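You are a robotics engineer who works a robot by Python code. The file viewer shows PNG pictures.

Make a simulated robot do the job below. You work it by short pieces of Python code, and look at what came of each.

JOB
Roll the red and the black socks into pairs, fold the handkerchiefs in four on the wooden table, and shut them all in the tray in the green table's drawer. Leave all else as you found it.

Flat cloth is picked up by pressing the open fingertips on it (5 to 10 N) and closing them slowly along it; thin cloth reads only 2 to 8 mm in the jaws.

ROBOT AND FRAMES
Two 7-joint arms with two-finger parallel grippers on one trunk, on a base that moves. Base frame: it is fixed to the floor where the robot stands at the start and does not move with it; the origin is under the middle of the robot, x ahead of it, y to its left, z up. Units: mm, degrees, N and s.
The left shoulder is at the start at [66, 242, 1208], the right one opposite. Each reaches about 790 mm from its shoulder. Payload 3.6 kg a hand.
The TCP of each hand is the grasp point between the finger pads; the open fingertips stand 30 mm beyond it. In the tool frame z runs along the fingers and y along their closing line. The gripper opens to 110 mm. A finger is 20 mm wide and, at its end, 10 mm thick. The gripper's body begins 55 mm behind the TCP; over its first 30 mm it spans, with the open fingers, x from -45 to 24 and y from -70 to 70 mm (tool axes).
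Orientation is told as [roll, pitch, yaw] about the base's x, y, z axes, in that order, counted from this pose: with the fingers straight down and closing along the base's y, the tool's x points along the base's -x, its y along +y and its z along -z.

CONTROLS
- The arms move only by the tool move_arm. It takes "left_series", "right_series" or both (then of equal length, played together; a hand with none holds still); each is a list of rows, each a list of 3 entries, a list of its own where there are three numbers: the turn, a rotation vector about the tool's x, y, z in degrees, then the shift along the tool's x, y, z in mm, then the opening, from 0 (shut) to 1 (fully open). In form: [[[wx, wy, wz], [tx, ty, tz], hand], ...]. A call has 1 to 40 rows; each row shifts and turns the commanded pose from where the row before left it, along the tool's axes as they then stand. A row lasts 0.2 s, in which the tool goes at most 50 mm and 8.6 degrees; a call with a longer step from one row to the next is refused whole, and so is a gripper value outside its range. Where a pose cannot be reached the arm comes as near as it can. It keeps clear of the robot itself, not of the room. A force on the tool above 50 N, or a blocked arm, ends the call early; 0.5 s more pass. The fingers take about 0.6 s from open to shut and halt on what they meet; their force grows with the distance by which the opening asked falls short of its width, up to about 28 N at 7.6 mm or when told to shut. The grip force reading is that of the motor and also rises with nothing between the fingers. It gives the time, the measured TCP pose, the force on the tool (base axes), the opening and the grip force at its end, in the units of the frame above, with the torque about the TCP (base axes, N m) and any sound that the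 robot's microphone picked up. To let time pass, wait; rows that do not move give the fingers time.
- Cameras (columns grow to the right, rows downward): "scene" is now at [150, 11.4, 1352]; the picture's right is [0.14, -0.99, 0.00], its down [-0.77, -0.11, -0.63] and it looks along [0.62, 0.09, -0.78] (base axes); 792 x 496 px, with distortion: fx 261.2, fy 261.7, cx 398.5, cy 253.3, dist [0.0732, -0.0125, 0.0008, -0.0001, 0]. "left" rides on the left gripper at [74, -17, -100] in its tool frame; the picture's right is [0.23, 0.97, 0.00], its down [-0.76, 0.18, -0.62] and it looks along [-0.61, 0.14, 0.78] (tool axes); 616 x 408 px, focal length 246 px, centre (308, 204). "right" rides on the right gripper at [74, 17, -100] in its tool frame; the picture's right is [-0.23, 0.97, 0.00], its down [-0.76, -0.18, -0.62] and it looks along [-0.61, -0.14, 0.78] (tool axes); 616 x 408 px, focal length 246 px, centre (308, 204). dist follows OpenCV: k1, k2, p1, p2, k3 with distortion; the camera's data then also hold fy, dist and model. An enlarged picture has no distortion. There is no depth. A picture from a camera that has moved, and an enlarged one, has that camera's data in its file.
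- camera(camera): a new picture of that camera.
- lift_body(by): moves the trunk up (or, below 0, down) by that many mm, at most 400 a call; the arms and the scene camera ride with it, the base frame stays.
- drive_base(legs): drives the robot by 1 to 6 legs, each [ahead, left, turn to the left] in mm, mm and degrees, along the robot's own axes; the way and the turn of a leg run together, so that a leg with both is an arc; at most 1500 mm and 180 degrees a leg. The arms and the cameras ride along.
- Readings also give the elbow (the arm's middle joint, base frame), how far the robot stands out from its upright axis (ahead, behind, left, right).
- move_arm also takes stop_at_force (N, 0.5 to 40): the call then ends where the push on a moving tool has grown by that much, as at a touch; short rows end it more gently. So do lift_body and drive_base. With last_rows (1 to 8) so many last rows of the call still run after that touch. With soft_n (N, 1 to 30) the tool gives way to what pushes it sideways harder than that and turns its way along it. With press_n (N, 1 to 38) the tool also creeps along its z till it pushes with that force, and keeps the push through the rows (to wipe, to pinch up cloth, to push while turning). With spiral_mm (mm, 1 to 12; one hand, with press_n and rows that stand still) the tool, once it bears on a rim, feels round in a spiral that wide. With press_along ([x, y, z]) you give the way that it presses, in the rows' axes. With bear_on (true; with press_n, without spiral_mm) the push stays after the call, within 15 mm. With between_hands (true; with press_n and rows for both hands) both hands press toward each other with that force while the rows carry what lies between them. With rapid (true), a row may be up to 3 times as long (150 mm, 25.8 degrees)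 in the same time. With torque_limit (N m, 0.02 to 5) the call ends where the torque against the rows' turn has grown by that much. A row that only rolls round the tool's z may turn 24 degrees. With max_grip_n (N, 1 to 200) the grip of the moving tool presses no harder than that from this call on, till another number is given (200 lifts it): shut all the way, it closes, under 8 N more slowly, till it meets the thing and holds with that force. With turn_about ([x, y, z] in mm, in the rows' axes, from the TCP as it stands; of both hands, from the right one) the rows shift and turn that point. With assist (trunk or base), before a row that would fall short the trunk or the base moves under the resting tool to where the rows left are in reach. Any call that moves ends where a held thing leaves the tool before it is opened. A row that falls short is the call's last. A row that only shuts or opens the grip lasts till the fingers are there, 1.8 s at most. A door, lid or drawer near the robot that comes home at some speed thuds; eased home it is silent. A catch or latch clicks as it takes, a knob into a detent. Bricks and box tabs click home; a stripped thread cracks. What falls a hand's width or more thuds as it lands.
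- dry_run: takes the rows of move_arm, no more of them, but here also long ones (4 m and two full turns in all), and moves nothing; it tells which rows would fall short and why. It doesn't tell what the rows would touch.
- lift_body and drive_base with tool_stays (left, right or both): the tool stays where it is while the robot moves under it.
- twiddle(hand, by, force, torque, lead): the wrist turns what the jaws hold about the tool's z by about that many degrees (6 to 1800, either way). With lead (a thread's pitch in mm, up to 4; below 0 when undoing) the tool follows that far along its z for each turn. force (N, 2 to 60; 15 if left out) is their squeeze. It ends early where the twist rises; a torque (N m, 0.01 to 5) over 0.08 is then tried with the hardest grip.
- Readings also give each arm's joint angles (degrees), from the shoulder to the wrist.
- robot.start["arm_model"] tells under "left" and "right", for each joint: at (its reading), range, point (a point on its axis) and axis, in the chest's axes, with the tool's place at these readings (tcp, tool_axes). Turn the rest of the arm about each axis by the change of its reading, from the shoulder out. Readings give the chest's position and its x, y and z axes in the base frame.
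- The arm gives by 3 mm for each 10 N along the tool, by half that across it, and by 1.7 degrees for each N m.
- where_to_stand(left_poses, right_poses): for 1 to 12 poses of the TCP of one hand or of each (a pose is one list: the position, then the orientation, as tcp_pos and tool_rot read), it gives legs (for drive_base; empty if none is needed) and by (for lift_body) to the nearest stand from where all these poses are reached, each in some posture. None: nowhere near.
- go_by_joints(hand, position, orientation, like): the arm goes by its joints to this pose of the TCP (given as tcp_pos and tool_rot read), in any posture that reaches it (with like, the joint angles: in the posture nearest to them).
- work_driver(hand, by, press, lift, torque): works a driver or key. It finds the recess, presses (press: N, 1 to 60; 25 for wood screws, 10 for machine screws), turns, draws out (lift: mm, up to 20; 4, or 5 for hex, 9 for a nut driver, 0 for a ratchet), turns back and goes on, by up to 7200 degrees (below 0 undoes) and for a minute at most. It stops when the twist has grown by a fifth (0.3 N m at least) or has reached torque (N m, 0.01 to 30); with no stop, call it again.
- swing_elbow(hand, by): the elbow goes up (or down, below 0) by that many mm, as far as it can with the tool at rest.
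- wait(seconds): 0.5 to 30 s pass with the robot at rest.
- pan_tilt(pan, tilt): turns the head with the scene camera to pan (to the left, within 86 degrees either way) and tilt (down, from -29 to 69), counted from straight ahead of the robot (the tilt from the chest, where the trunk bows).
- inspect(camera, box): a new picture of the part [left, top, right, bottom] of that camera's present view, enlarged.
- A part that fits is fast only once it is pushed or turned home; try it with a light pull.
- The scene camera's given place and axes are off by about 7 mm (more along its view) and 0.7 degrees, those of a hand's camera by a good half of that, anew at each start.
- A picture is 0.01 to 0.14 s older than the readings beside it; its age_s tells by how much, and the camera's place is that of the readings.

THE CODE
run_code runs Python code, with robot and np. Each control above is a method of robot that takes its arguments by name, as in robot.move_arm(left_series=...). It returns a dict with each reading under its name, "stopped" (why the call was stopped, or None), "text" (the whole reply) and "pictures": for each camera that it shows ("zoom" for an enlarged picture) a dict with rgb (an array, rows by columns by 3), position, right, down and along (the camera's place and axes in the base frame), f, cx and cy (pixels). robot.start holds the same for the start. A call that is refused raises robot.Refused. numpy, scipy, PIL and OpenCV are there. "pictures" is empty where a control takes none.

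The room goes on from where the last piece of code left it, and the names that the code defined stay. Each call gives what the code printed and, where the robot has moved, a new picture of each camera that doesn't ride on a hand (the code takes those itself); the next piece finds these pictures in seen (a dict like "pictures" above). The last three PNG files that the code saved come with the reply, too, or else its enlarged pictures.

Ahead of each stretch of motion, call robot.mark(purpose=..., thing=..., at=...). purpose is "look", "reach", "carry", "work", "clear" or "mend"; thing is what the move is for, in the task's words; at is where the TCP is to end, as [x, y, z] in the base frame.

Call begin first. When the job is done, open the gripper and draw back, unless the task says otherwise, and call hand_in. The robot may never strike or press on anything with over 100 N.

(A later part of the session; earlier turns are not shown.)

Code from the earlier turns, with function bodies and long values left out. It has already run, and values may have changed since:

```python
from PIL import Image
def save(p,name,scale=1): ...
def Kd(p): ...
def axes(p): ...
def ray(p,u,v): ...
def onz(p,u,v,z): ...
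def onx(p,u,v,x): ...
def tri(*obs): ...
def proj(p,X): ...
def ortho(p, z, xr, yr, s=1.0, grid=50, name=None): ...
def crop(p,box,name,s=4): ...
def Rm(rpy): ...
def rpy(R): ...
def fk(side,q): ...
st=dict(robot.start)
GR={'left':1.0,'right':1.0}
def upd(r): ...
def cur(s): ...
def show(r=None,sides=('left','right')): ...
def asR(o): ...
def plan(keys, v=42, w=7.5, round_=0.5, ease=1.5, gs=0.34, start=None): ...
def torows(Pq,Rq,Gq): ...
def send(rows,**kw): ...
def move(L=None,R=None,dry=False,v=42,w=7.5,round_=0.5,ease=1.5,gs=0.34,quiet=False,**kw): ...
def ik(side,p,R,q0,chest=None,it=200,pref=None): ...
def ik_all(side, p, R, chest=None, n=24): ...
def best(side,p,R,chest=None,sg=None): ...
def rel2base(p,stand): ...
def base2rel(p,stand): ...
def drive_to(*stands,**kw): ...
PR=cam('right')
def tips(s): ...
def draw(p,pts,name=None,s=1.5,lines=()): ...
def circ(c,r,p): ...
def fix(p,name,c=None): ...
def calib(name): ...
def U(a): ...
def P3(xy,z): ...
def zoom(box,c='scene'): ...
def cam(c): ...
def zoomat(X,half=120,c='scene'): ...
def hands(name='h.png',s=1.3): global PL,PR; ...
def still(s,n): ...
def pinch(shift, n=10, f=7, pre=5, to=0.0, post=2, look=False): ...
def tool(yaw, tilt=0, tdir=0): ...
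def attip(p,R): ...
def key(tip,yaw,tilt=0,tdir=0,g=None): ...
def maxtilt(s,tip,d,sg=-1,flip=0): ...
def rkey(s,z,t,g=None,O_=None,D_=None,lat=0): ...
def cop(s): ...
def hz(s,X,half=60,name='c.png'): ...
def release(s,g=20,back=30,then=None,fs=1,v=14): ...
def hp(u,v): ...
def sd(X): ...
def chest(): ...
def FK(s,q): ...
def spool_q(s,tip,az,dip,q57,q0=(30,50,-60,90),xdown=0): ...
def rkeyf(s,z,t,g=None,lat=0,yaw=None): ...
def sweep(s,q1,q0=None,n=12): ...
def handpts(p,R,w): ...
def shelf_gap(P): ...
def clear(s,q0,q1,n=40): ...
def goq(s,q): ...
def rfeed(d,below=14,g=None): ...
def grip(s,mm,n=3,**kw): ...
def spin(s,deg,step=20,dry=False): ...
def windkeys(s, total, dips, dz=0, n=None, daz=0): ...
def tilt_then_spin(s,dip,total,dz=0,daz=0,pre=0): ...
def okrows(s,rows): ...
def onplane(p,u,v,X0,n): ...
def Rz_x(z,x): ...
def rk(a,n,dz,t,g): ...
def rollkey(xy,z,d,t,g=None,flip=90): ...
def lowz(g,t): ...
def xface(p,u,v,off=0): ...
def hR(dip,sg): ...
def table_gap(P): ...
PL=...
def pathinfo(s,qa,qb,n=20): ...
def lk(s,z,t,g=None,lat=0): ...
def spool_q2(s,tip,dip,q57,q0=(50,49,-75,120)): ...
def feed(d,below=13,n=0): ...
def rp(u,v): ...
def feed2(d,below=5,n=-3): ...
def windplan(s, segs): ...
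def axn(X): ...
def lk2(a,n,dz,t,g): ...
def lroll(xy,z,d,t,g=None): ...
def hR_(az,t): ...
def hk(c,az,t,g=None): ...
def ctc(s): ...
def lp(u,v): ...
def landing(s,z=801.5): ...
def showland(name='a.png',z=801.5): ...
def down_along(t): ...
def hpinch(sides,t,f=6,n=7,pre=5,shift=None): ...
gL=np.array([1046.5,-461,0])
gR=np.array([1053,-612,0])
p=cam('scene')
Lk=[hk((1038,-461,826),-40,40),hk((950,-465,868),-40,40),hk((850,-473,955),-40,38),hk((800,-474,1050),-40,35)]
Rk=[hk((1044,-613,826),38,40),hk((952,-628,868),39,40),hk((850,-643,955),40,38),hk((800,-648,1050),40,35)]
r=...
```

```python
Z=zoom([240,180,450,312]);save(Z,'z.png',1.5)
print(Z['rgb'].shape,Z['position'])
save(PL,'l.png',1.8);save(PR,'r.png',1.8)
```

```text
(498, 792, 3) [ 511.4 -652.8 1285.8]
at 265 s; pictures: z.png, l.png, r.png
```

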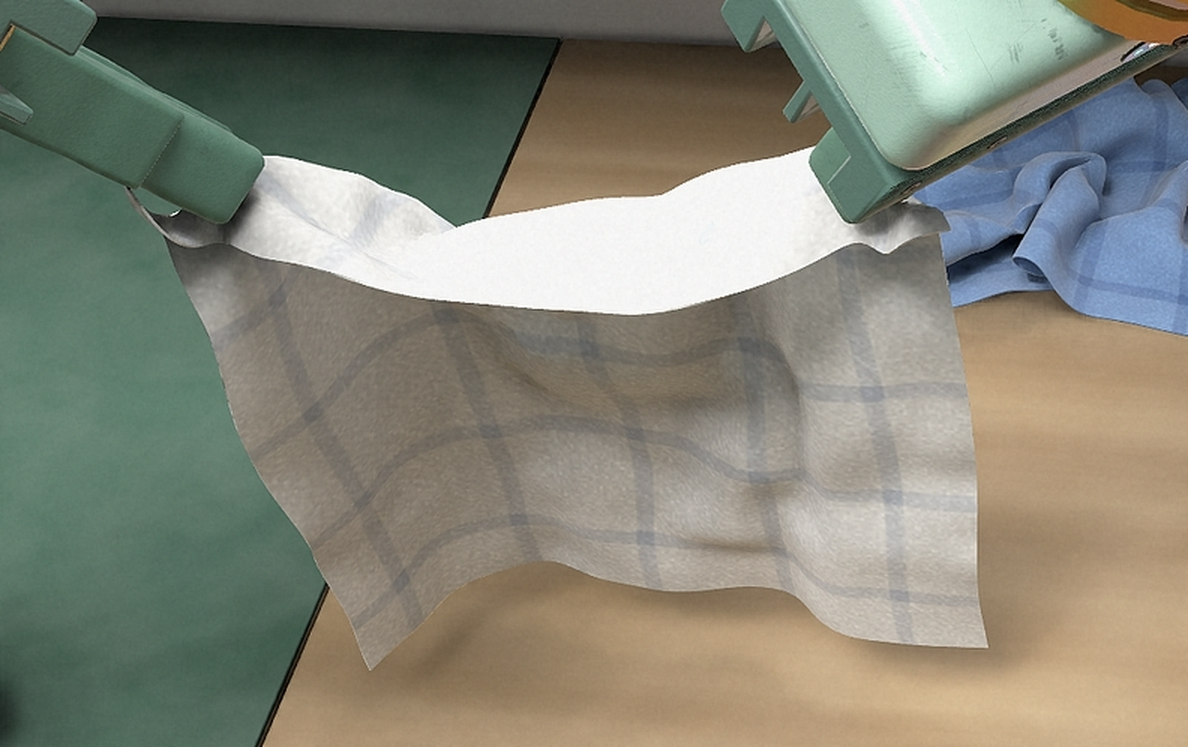

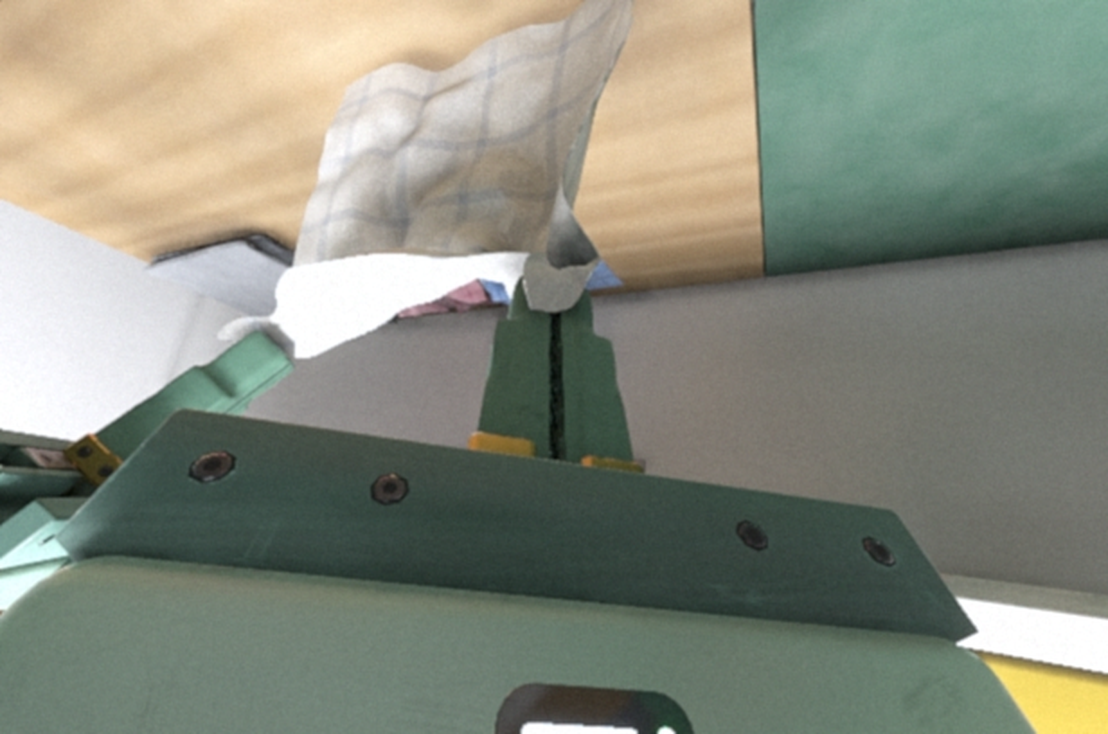

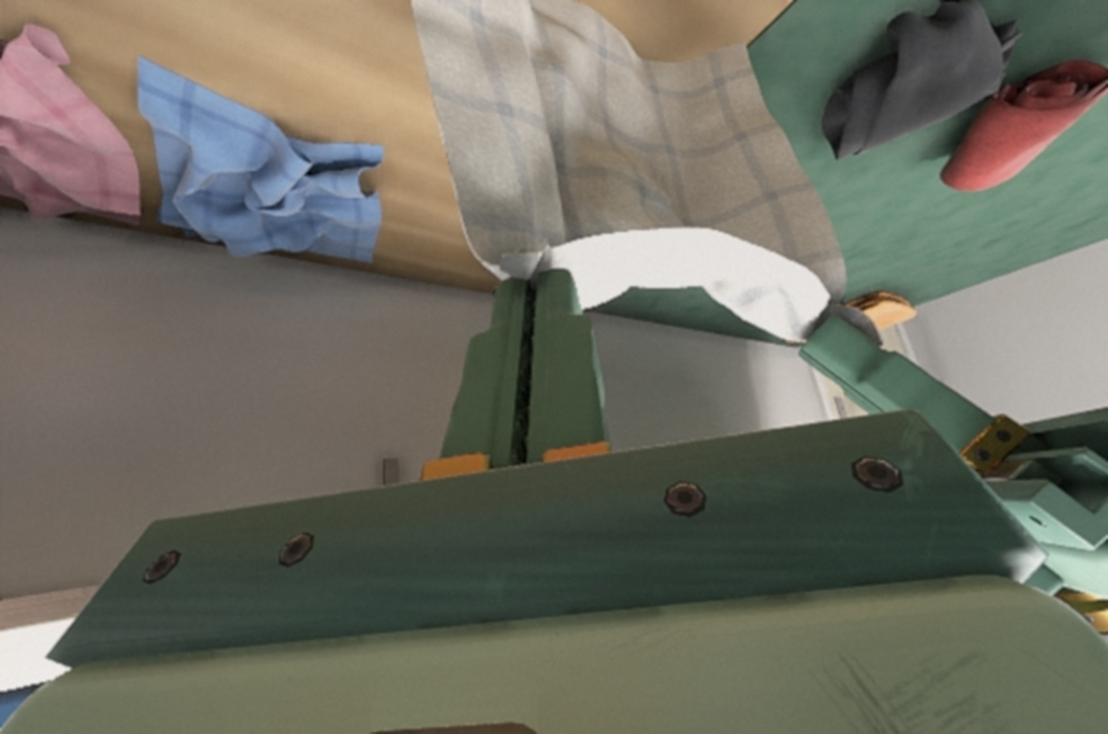

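```python
s=1.5
print('BL',tri((Z,370/s,669/s),(PR,748/1.8,43/1.8)))
print('BR',tri((Z,987/s,647/s),(PL,352/1.8,85/1.8)))
print('midtop',tri((Z,640/s,315/s),(PR,690/1.8,228/1.8)))
print('mid bottom stripe2',tri((Z,545/s,562/s),(PR,668/1.8,62/1.8)))
print('TR',tri((Z,947/s,228/s),(PL,220/1.8,335/1.8)))
print('TL',tri((Z,127/s,187/s),(PR,880/1.8,343/1.8)))
print(st['chest position'])
```

```text
BL (array([ 803.5, -463.2,  840.2]), [3.7, 3.7])
BR (array([ 815.8, -683.8,  841.2]), [5.7, 5.7])
midtop (array([ 790.7, -584.9, 1021.6]), [1.0, 1.0])
mid bottom stripe2 (array([ 819.8, -530. ,  877.1]), [0.8, 0.8])
TR (array([ 788.6, -663.1, 1052.8]), [1.2, 1.2])
TL (array([ 791.4, -466.8, 1060.6]), [0.6, 0.6])
[401.9, -656.2, 1139.7]
at 265 s; pictures: none, as the robot has not moved
```

```python
Lk=[hk((792,-470,1022),-40,35),hk((835,-468,985),-40,37),hk((905,-468,912),-40,40)]
Rk=[hk((790,-658,1022),40,35),hk((833,-660,985),40,37),hk((903,-660,912),40,40)]
r=move(L=Lk,R=Rk,dry=True,v=22)
if 'every row' in r['text']:
    robot.mark(purpose='work',thing='white handkerchief',at=Lk[-1][0].tolist())
    r=move(L=Lk,R=Rk,v=22)
    print(ctc('left'),ctc('right'))
    hands('h.png')
    Z=zoomat((850,-564,830),130);save(Z,'z.png',1.5)
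```

```text
10 rows: every row is in reach
L [896.2, -460.6, 941.1] [0.2, -39.8, -39.9] F [0.1, -0.4, -0.2] w 1.8 g 28.3 q [69, 54, -59, 112, 86, -72, 33] el [603, -178, 1042]
R [893.8, -667.0, 941.0] [0.2, -40.0, 40.2] F [0.4, 0.7, 0.1] w 1.8 g 28.2 q [76, 25, -68, 105, 73, -85, 57] el [691, -1006, 1020]
t 267.3 stopped None ["left joints allow a turn about the tool's z of: [200.0, -140.0]", "right joints allow a turn about the tool's z of: [140.0, -240.0]"]
[ 905.1 -467.9  911.7] [ 902.6 -659.4  911.6]
at 268 s; pictures: scene, h.png, z.png
```

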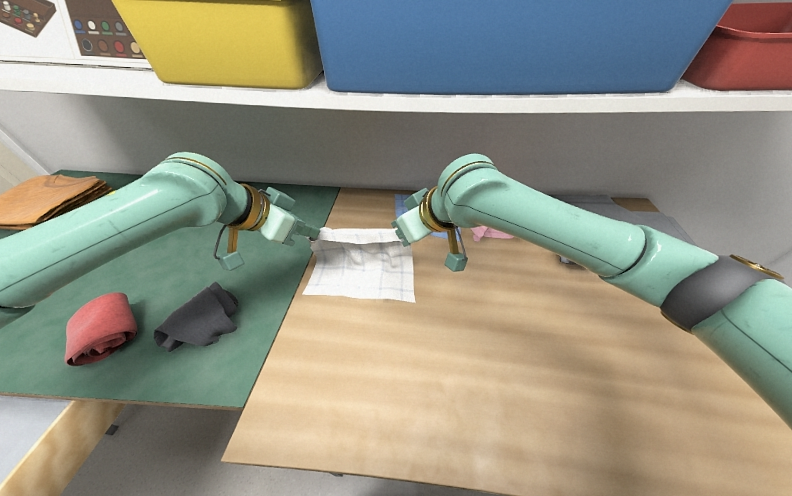

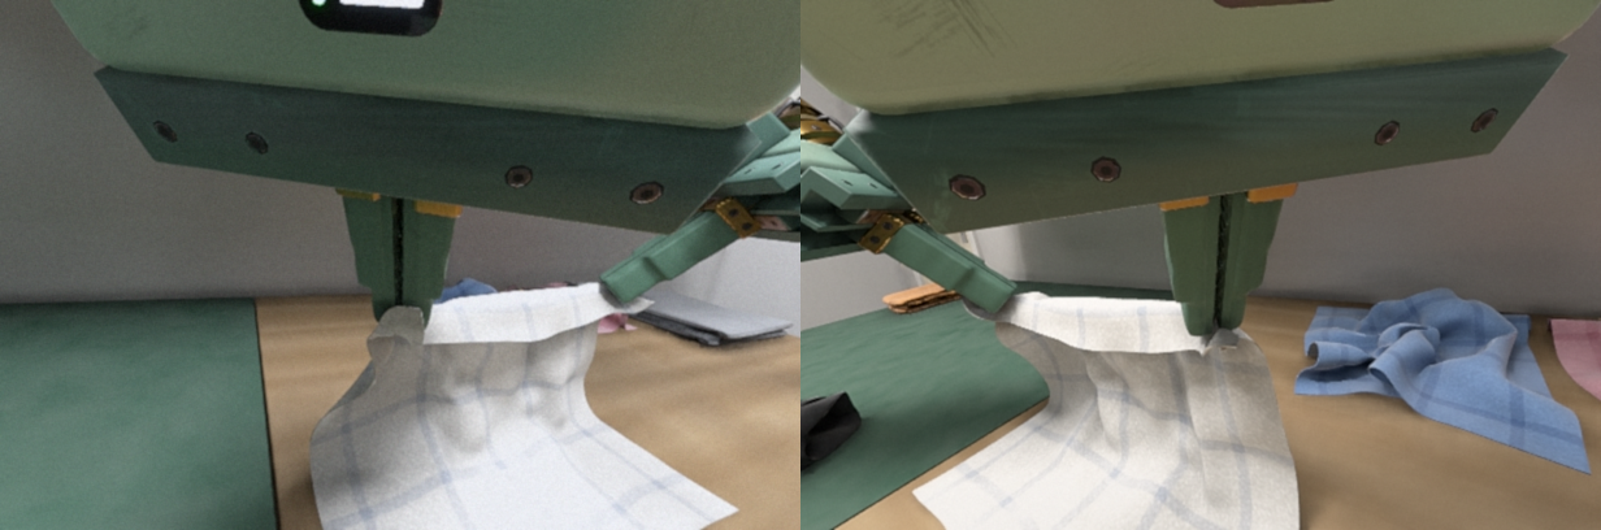

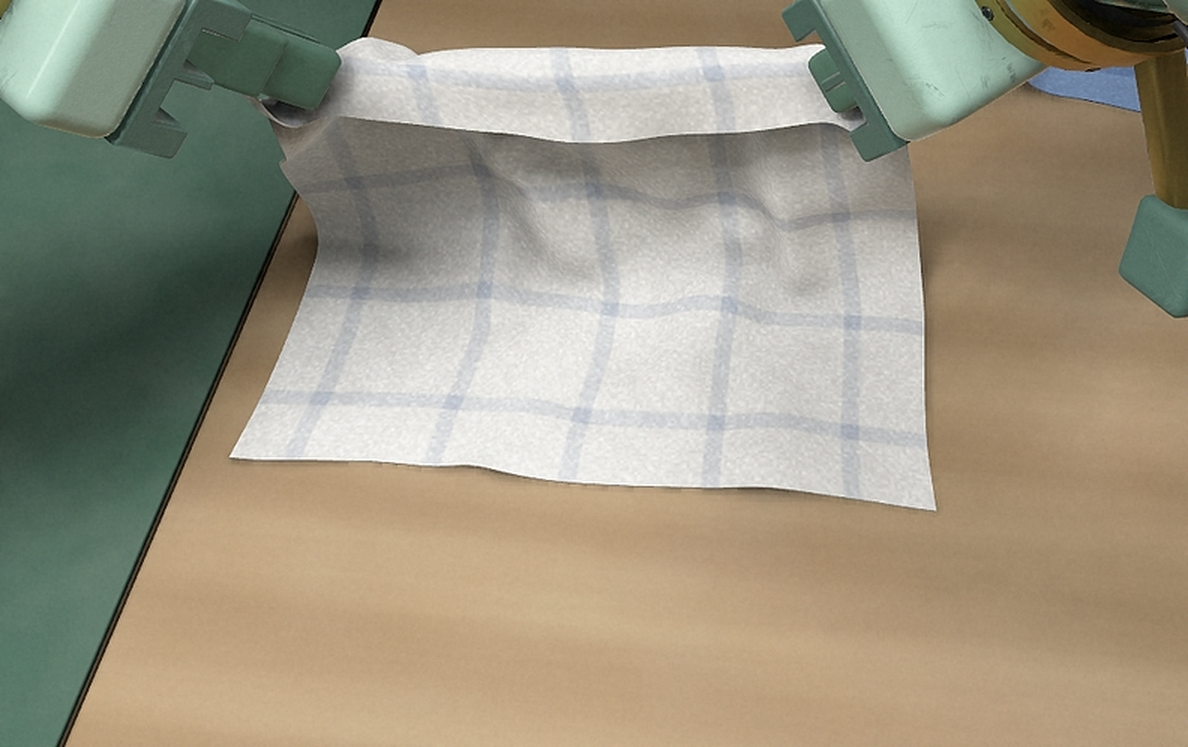

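```python
s=1.5
A=onz(Z,230/s,457/s,802);B=onz(Z,936/s,510/s,802)
print(A,onz(*rp(913,492),802),tri((Z,230/s,457/s),rp(913,492)))
print(B,onz(*lp(738,511),802),tri((Z,936/s,510/s),lp(738,511)))
print(np.linalg.norm(A-B))
for u,v in [(322,399),(454,402),(582,416),(716,423),(851,433),(357,293),(486,290),(610,310),(728,305),(853,323)]: print(onz(Z,u/s,v/s,802))
for s_,n in(('left','l.png'),('right','r.png')): hz(s_,ctc(s_),55,n)
```

```text
[ 834.7 -436.6  802. ] [ 838.3 -443.8  802. ] (array([ 839.5, -433.4,  795.5]), [0.5, 0.5])
[ 814.4 -683.8  802. ] [ 819.7 -688.7  802. ] (array([ 817.1, -684.5,  802.6]), [2.7, 2.7])
248.05591754862476
[ 859.8 -463.5  802. ]
[ 858.7 -511.5  802. ]
[ 852.8 -558.4  802. ]
[ 850.  -606.6  802. ]
[ 845.9 -654.8  802. ]
[ 909.3 -466.1  802. ]
[ 911.  -515.2  802. ]
[ 901.4 -563.6  802. ]
[ 904.  -608.1  802. ]
[ 895.6 -655.5  802. ]
at 268 s; pictures: l.png, r.png
```

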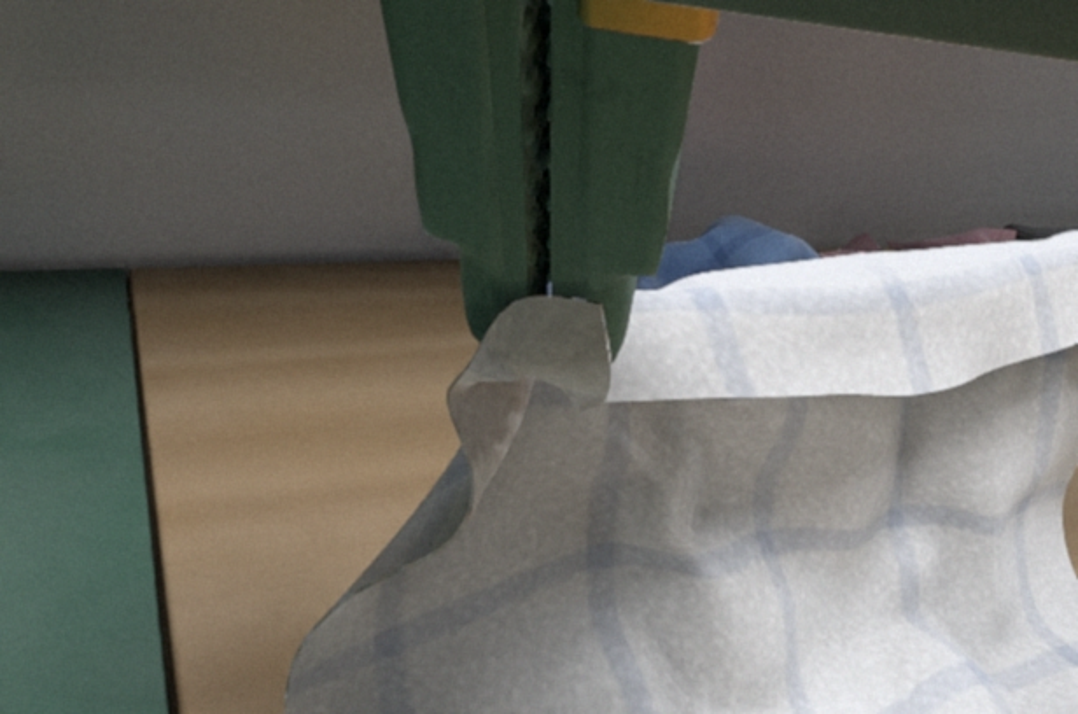

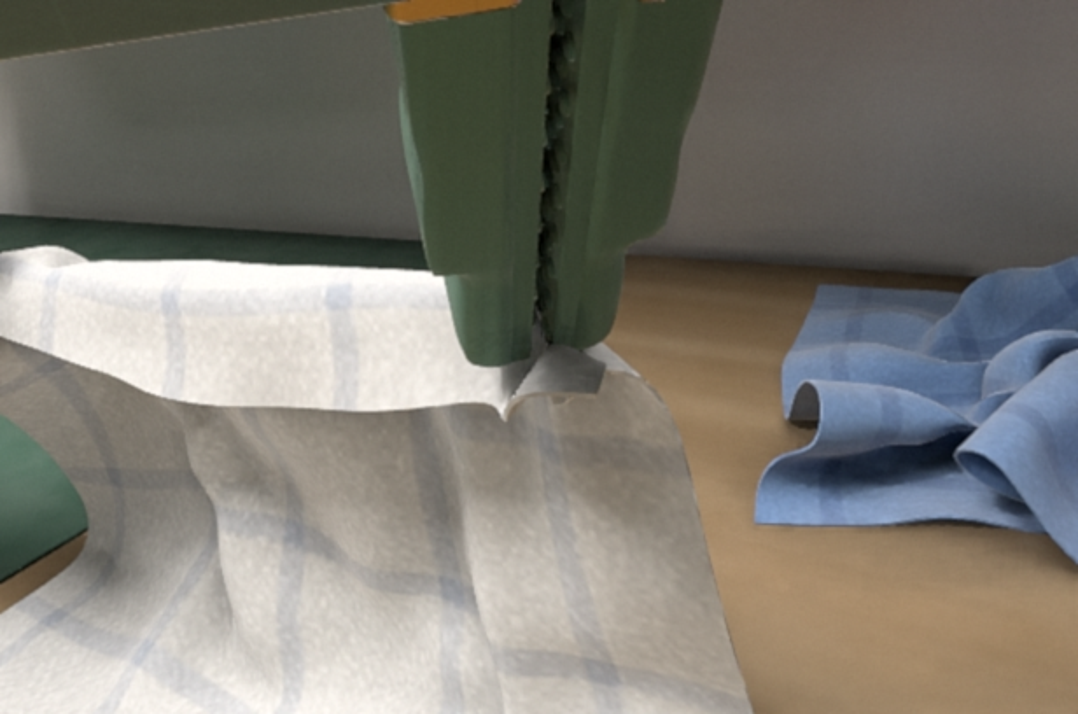

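```python
Lk=[hk((930,-471,882),-42,40),hk((895,-469,848),-44,40),hk((848,-466,826),-44,40),hk((853,-467,808),-44,40)]
Rk=[hk((918,-662,882),38,40),hk((880,-660,848),36,40),hk((832,-657,826),36,40),hk((837,-658,808),36,40)]
r=move(L=Lk,R=Rk,dry=True,v=18)
if 'every row' in r['text']:
    robot.mark(purpose='work',thing='white handkerchief',at=Lk[-1][0].tolist())
    r=move(L=Lk,R=Rk,v=18)
    print(ctc('left'),ctc('right'))
    hands('h.png')
    Z=zoomat((880,-564,810),110);save(Z,'z.png',1.5)
```

```text
11 rows: every row is in reach
L [844.5, -459.2, 838.2] [0.1, -40.2, -44.2] F [-0.4, -0.6, -0.3] w 1.8 g 28.1 q [53, 58, -60, 115, 71, -57, 25] el [557, -165, 1005]
R [827.5, -664.3, 838.1] [0.5, -39.8, 35.5] F [0.1, 0.4, 0.1] w 1.8 g 28.1 q [60, 26, -74, 113, 52, -83, 69] el [647, -1012, 953]
t 270.2 stopped None ["left joints allow a turn about the tool's z of: [250.0, -150.0]", "right joints allow a turn about the tool's z of: [140.0, -310.0]"]
[ 852.9 -467.3  808.8] [ 836.7 -657.4  808.7]
at 270 s; pictures: scene, h.png, z.png
```

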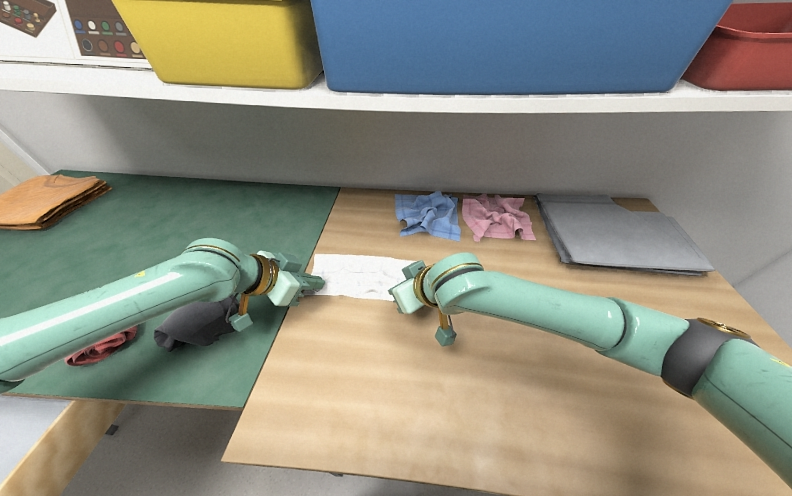

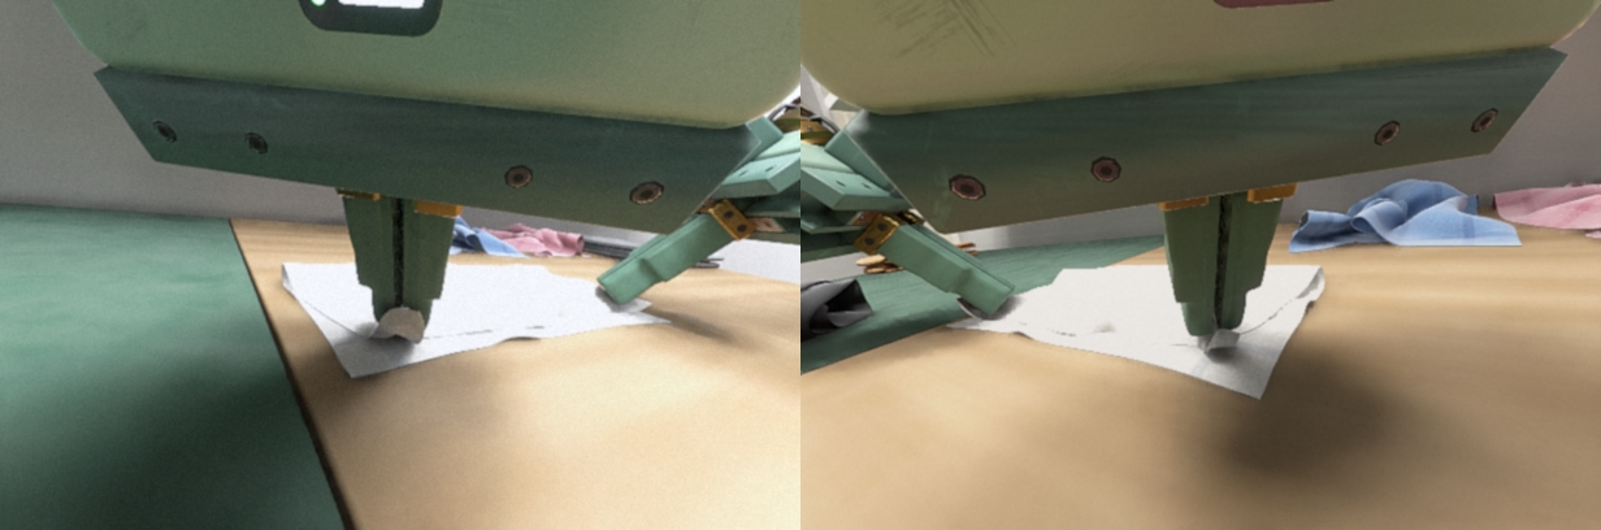

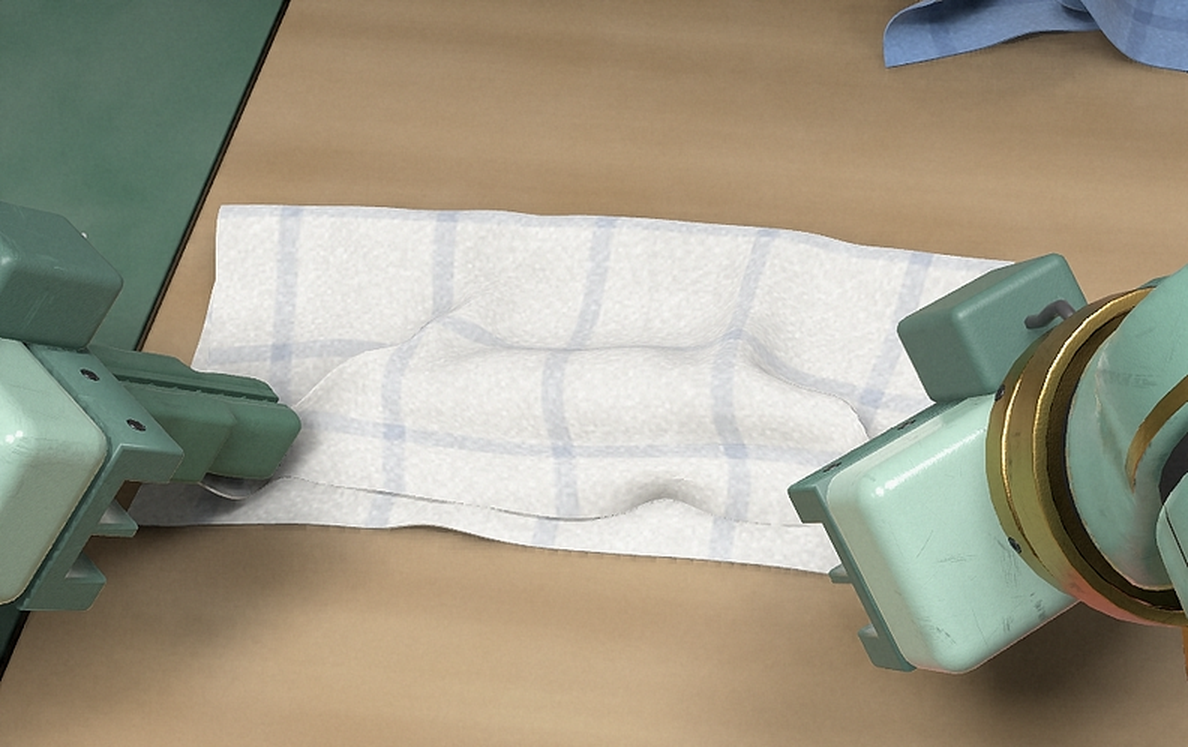

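```python
robot.mark(purpose='work',thing='white handkerchief',at=hk((841,-465,805),-44,40)[0].tolist())
r=move(L=[hk((842,-465,809),-44,40),hk((841,-464,805),-44,40)],R=[hk((825,-658,809),36,40),hk((824,-659,805),36,40)],v=8)
robot.mark(purpose='clear',thing='white handkerchief',at=hk((838,-462,845),-44,40)[0].tolist())
r=move(L=[hk((841,-464,805),-44,40,26),hk((838,-464,845),-48,40,26)],R=[hk((824,-659,805),36,40,26),hk((815,-663,835),30,40,26)],v=20,gs=0.08,round_=0.2)
hands('h.png')
Z=zoomat((880,-564,810),110);save(Z,'z.png',1.5)
```

```text
L [832.5, -456.4, 834.0] [-0.5, -39.9, -43.9] F [0.1, -2.6, 0.4] w 1.8 g 27.6 q [51, 59, -60, 117, 71, -56, 26] el [549, -160, 1007]
R [814.6, -666.0, 834.0] [-0.3, -40.0, 36.0] F [0.4, 2.4, 1.0] w 1.8 g 27.5 q [59, 27, -75, 115, 50, -84, 71] el [641, -1015, 948]
t 271.2 stopped None ["left joints allow a turn about the tool's z of: [250.0, -150.0]", "right joints allow a turn about the tool's z of: [140.0, -310.0]"]
L [830.4, -455.4, 874.3] [0.4, -39.9, -47.9] F [-0.1, -0.3, -0.2] w 25.5 g 0.1 q [56, 62, -59, 120, 79, -60, 23] el [552, -152, 1027]
R [804.7, -669.0, 864.6] [0.1, -40.0, 30.0] F [-0.1, 0.2, -0.5] w 25.8 g 0.1 q [60, 26, -72, 121, 54, -97, 82] el [647, -1009, 950]
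t 273.0 stopped None ["left joints allow a turn about the tool's z of: [190.0, -150.0]", "right joints allow a turn about the tool's z of: [130.0, -320.0]"]
at 273 s; pictures: scene, h.png, z.png
```

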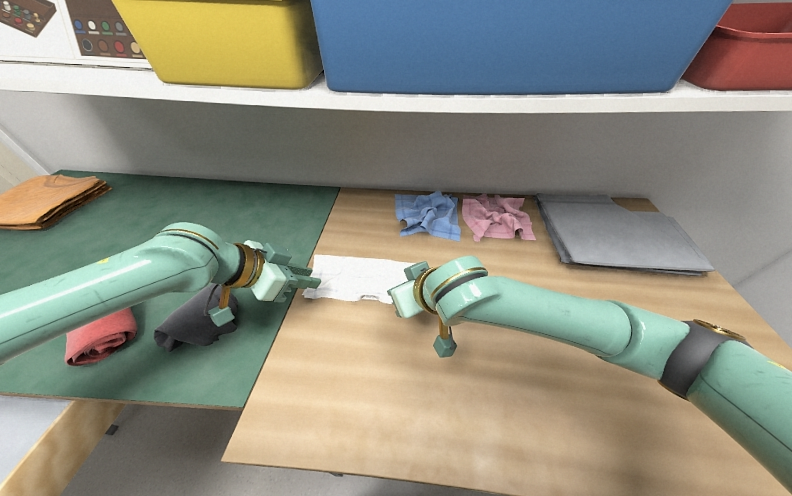

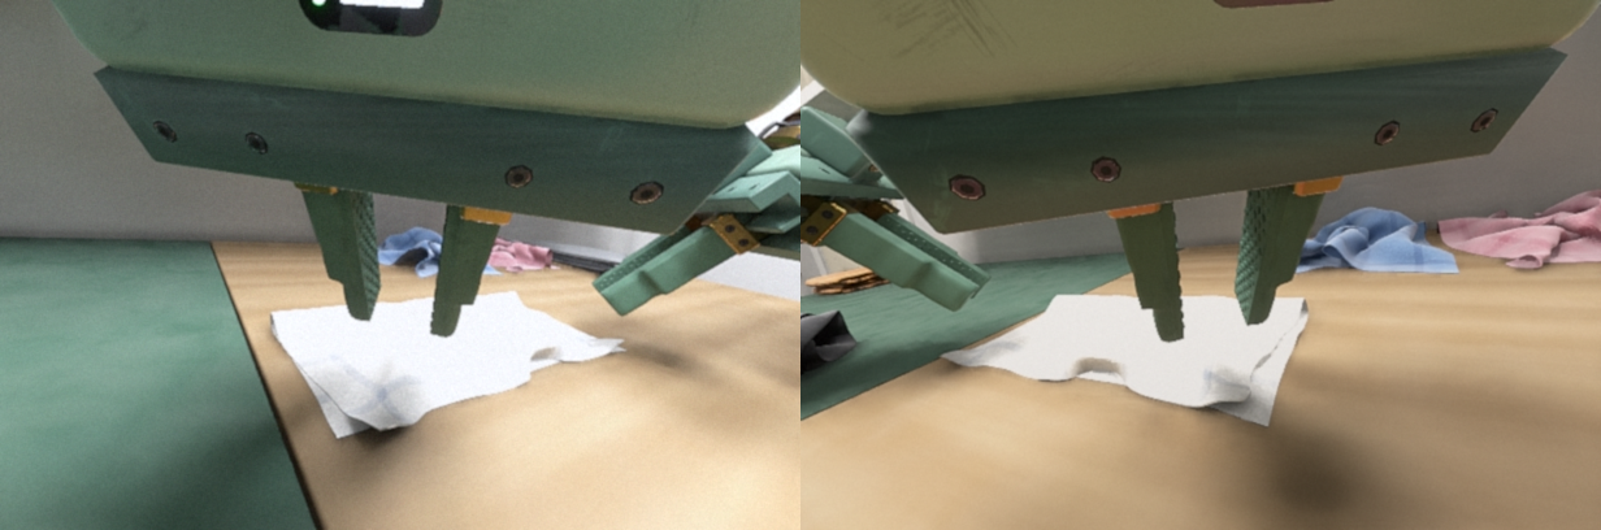

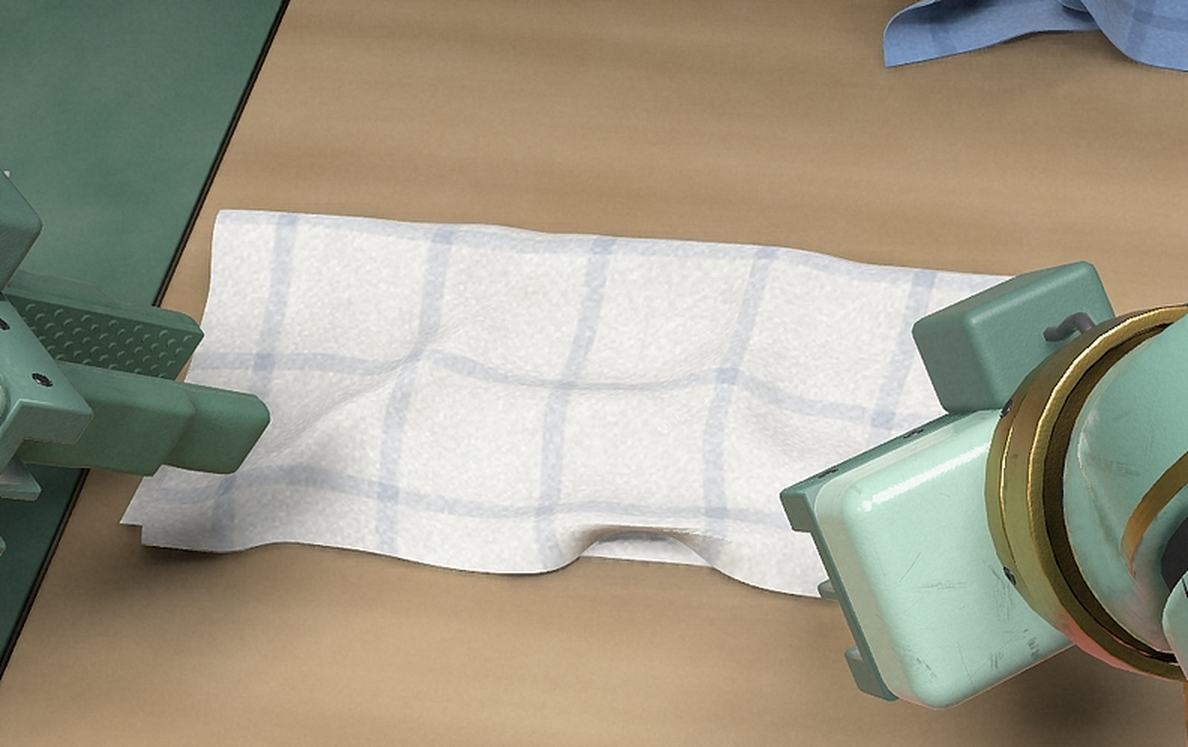

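```python
Zr=zoomat((865,-665,803),75,'right')
ortho(Zr,803,(780,980),(-740,-560),s=4,grid=20,name='o.png')
Image.fromarray(Zr['rgb'][::-1,::-1]).resize((1078,714)).save('r.png')
ortho(Z,803,(780,980),(-720,-410),s=3.5,grid=20,name='o2.png');
```

```text
at 273 s; pictures: o.png, r.png, o2.png
```

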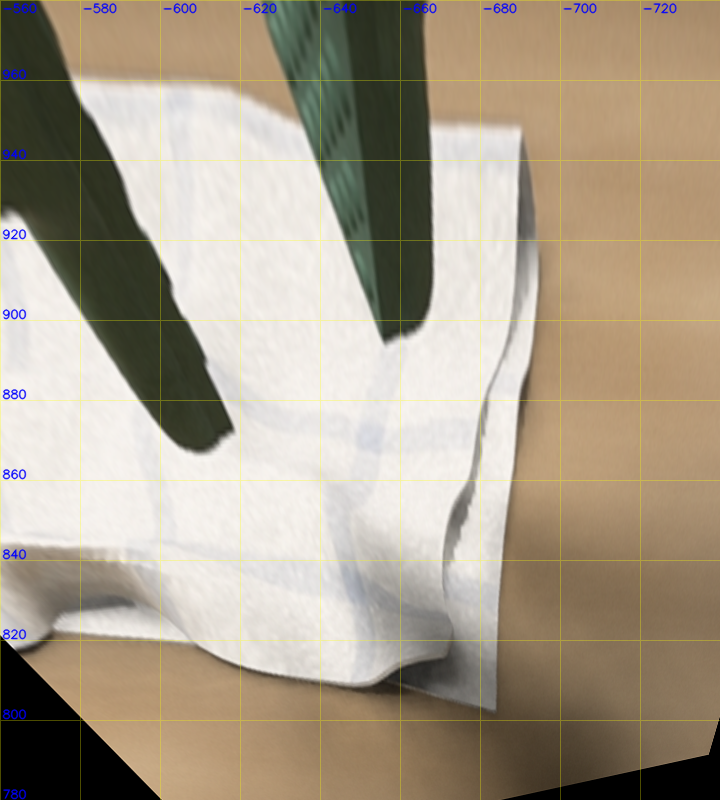

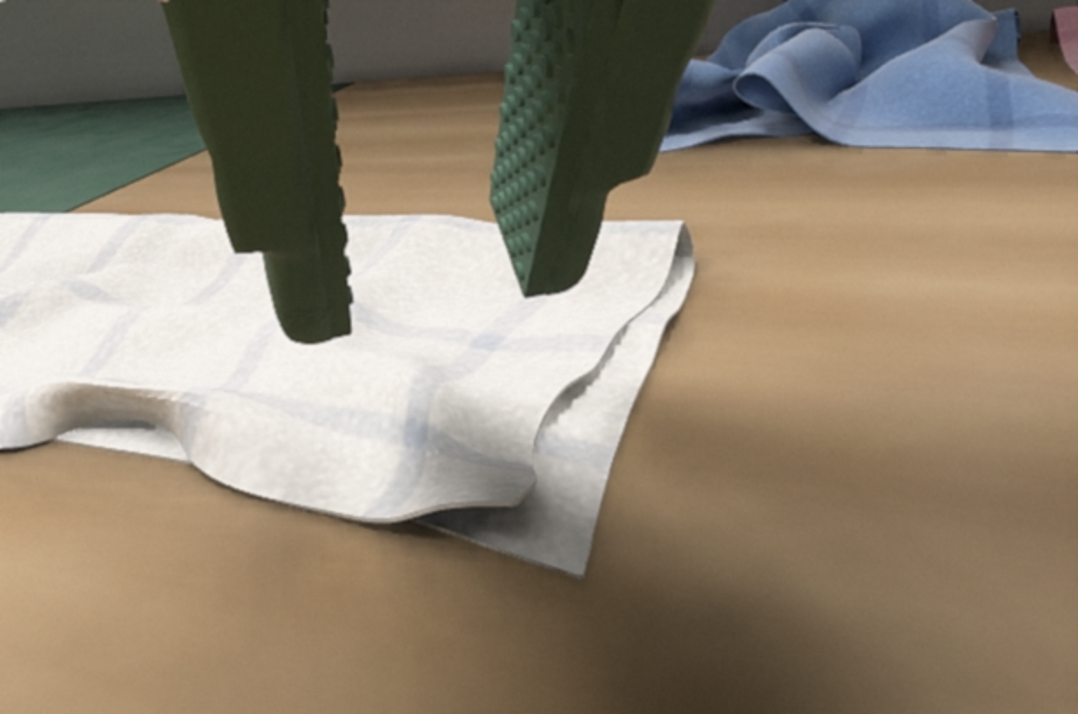

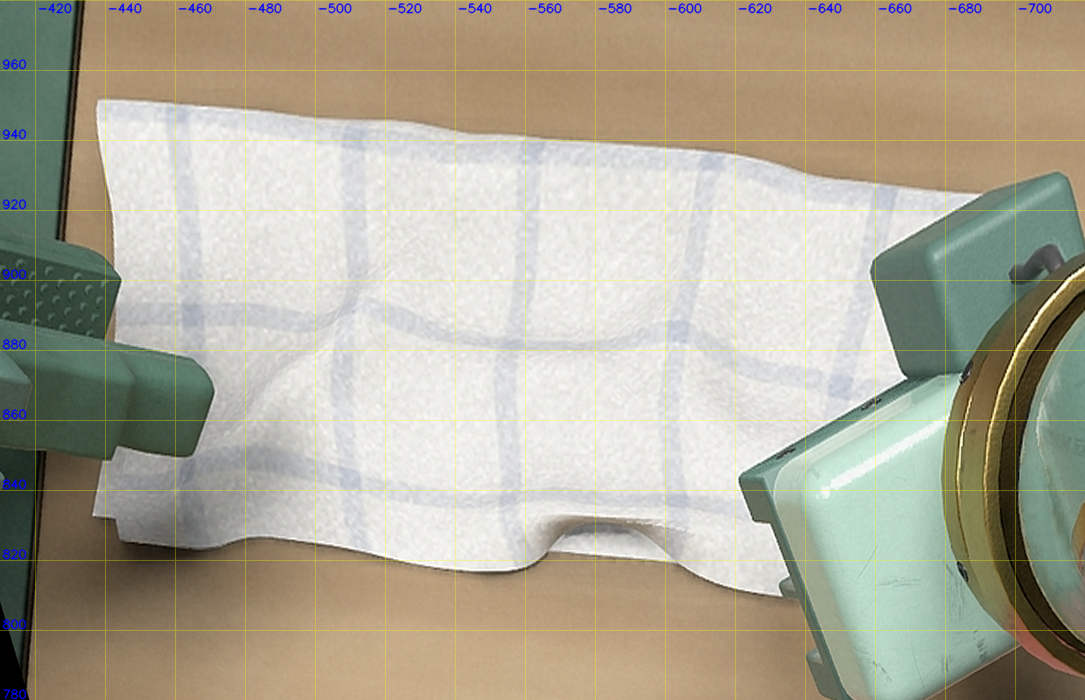

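```python
Lk=[hk((880,-560,855),-68,40,24),hk((898,-662,830),-85,40,24),hk((898,-666,808),-85,40,24)]
Rk=[hk((815,-662,838),17,40,24),hk((819,-660,828),5,40,24),hk((820,-660,808),5,40,24)]
r=move(L=Lk,R=Rk,dry=True,v=[36,36,14])
if 'every row' in r['text']:
    robot.mark(purpose='reach',thing='white handkerchief',at=Lk[-1][0].tolist())
    r=move(L=Lk,R=Rk,v=[36,36,14])
    print(ctc('left'),ctc('right'))
    hands('h.png')
```

```text
9 rows: every row is in reach
L [896.3, -654.1, 838.3] [0.0, -40.4, -85.0] F [-0.2, 0.0, -0.3] w 25.5 g 0.0 q [68, 21, -65, 78, 103, -72, -21] el [679, -328, 981]
R [808.5, -661.3, 836.9] [-0.1, -40.0, 5.3] F [-0.1, -0.1, 0.0] w 25.8 g 0.1 q [55, 15, -74, 113, 49, -119, 112] el [640, -951, 918]
t 275.3 stopped None ["left joints allow a turn about the tool's z of: [150.0, -230.0]", "right joints allow a turn about the tool's z of: [100.0, -330.0]"]
[ 897.3 -665.9  809. ] [ 820.1 -660.3  807.5]
at 275 s; pictures: scene, h.png
```

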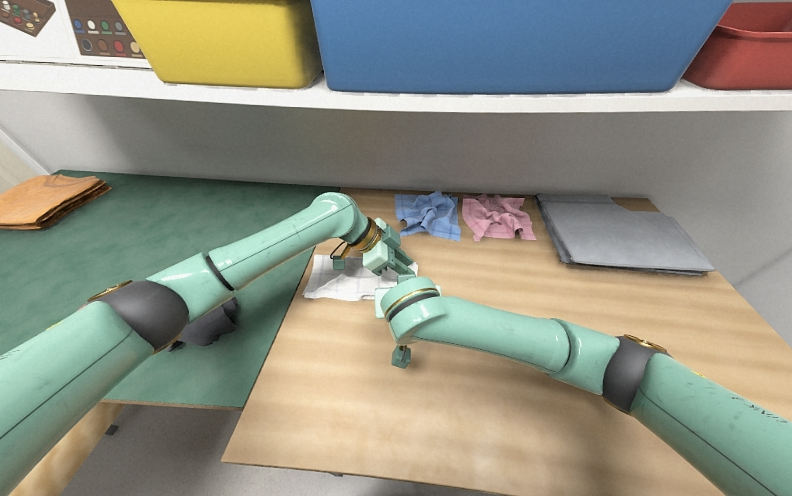

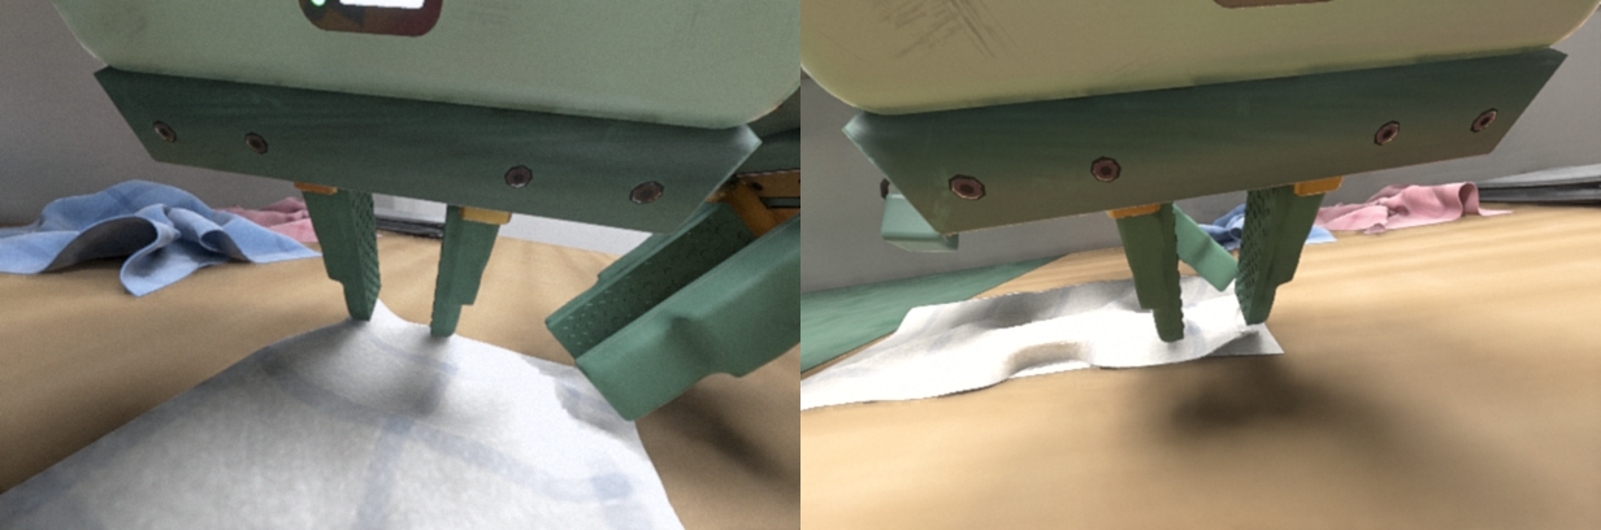

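```python
robot.mark(purpose='reach',thing='white handkerchief',at=hk((898,-666,803),-85,40)[0].tolist())
r=hpinch(('left','right'),40,f=6,n=6,pre=5)
print(ctc('left'),ctc('right'))
hands('h.png')
for s_,n in(('left','l.png'),('right','r.png')): hz(s_,ctc(s_),50,n)
```

```text
L [896.5, -653.8, 833.3] [0.1, -40.4, -84.8] F [1.0, 0.7, 6.3] w 25.0 g 0.1 q [67, 21, -65, 78, 102, -72, -22] el [678, -329, 979]
R [808.3, -661.4, 831.6] [-0.1, -40.5, 5.3] F [0.6, -0.3, 8.0] w 23.0 g 1.5 q [54, 15, -74, 112, 47, -117, 111] el [638, -952, 917]
t 276.9 stopped None ["left joints allow a turn about the tool's z of: [150.0, -200.0]", "right joints allow a turn about the tool's z of: [100.0, -330.0]"]
L [895.3, -654.3, 833.2] [-0.3, -40.6, -85.0] F [-2.4, 0.6, 6.2] w 1.8 g 28.1 q [67, 21, -65, 77, 103, -72, -22] el [678, -330, 978]
R [809.2, -661.3, 831.6] [-0.1, -40.4, 4.8] F [1.6, -1.2, 5.8] w 1.5 g 28.5 q [54, 15, -74, 112, 47, -118, 111] el [638, -950, 916]
t 280.3 stopped None ["left joints allow a turn about the tool's z of: [150.0, -200.0]", "right joints allow a turn about the tool's z of: [100.0, -330.0]"]
[ 896.2 -666.2  803.9] [ 821.  -660.4  802.3]
at 280 s; pictures: scene, h.png, l.png, r.png
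```

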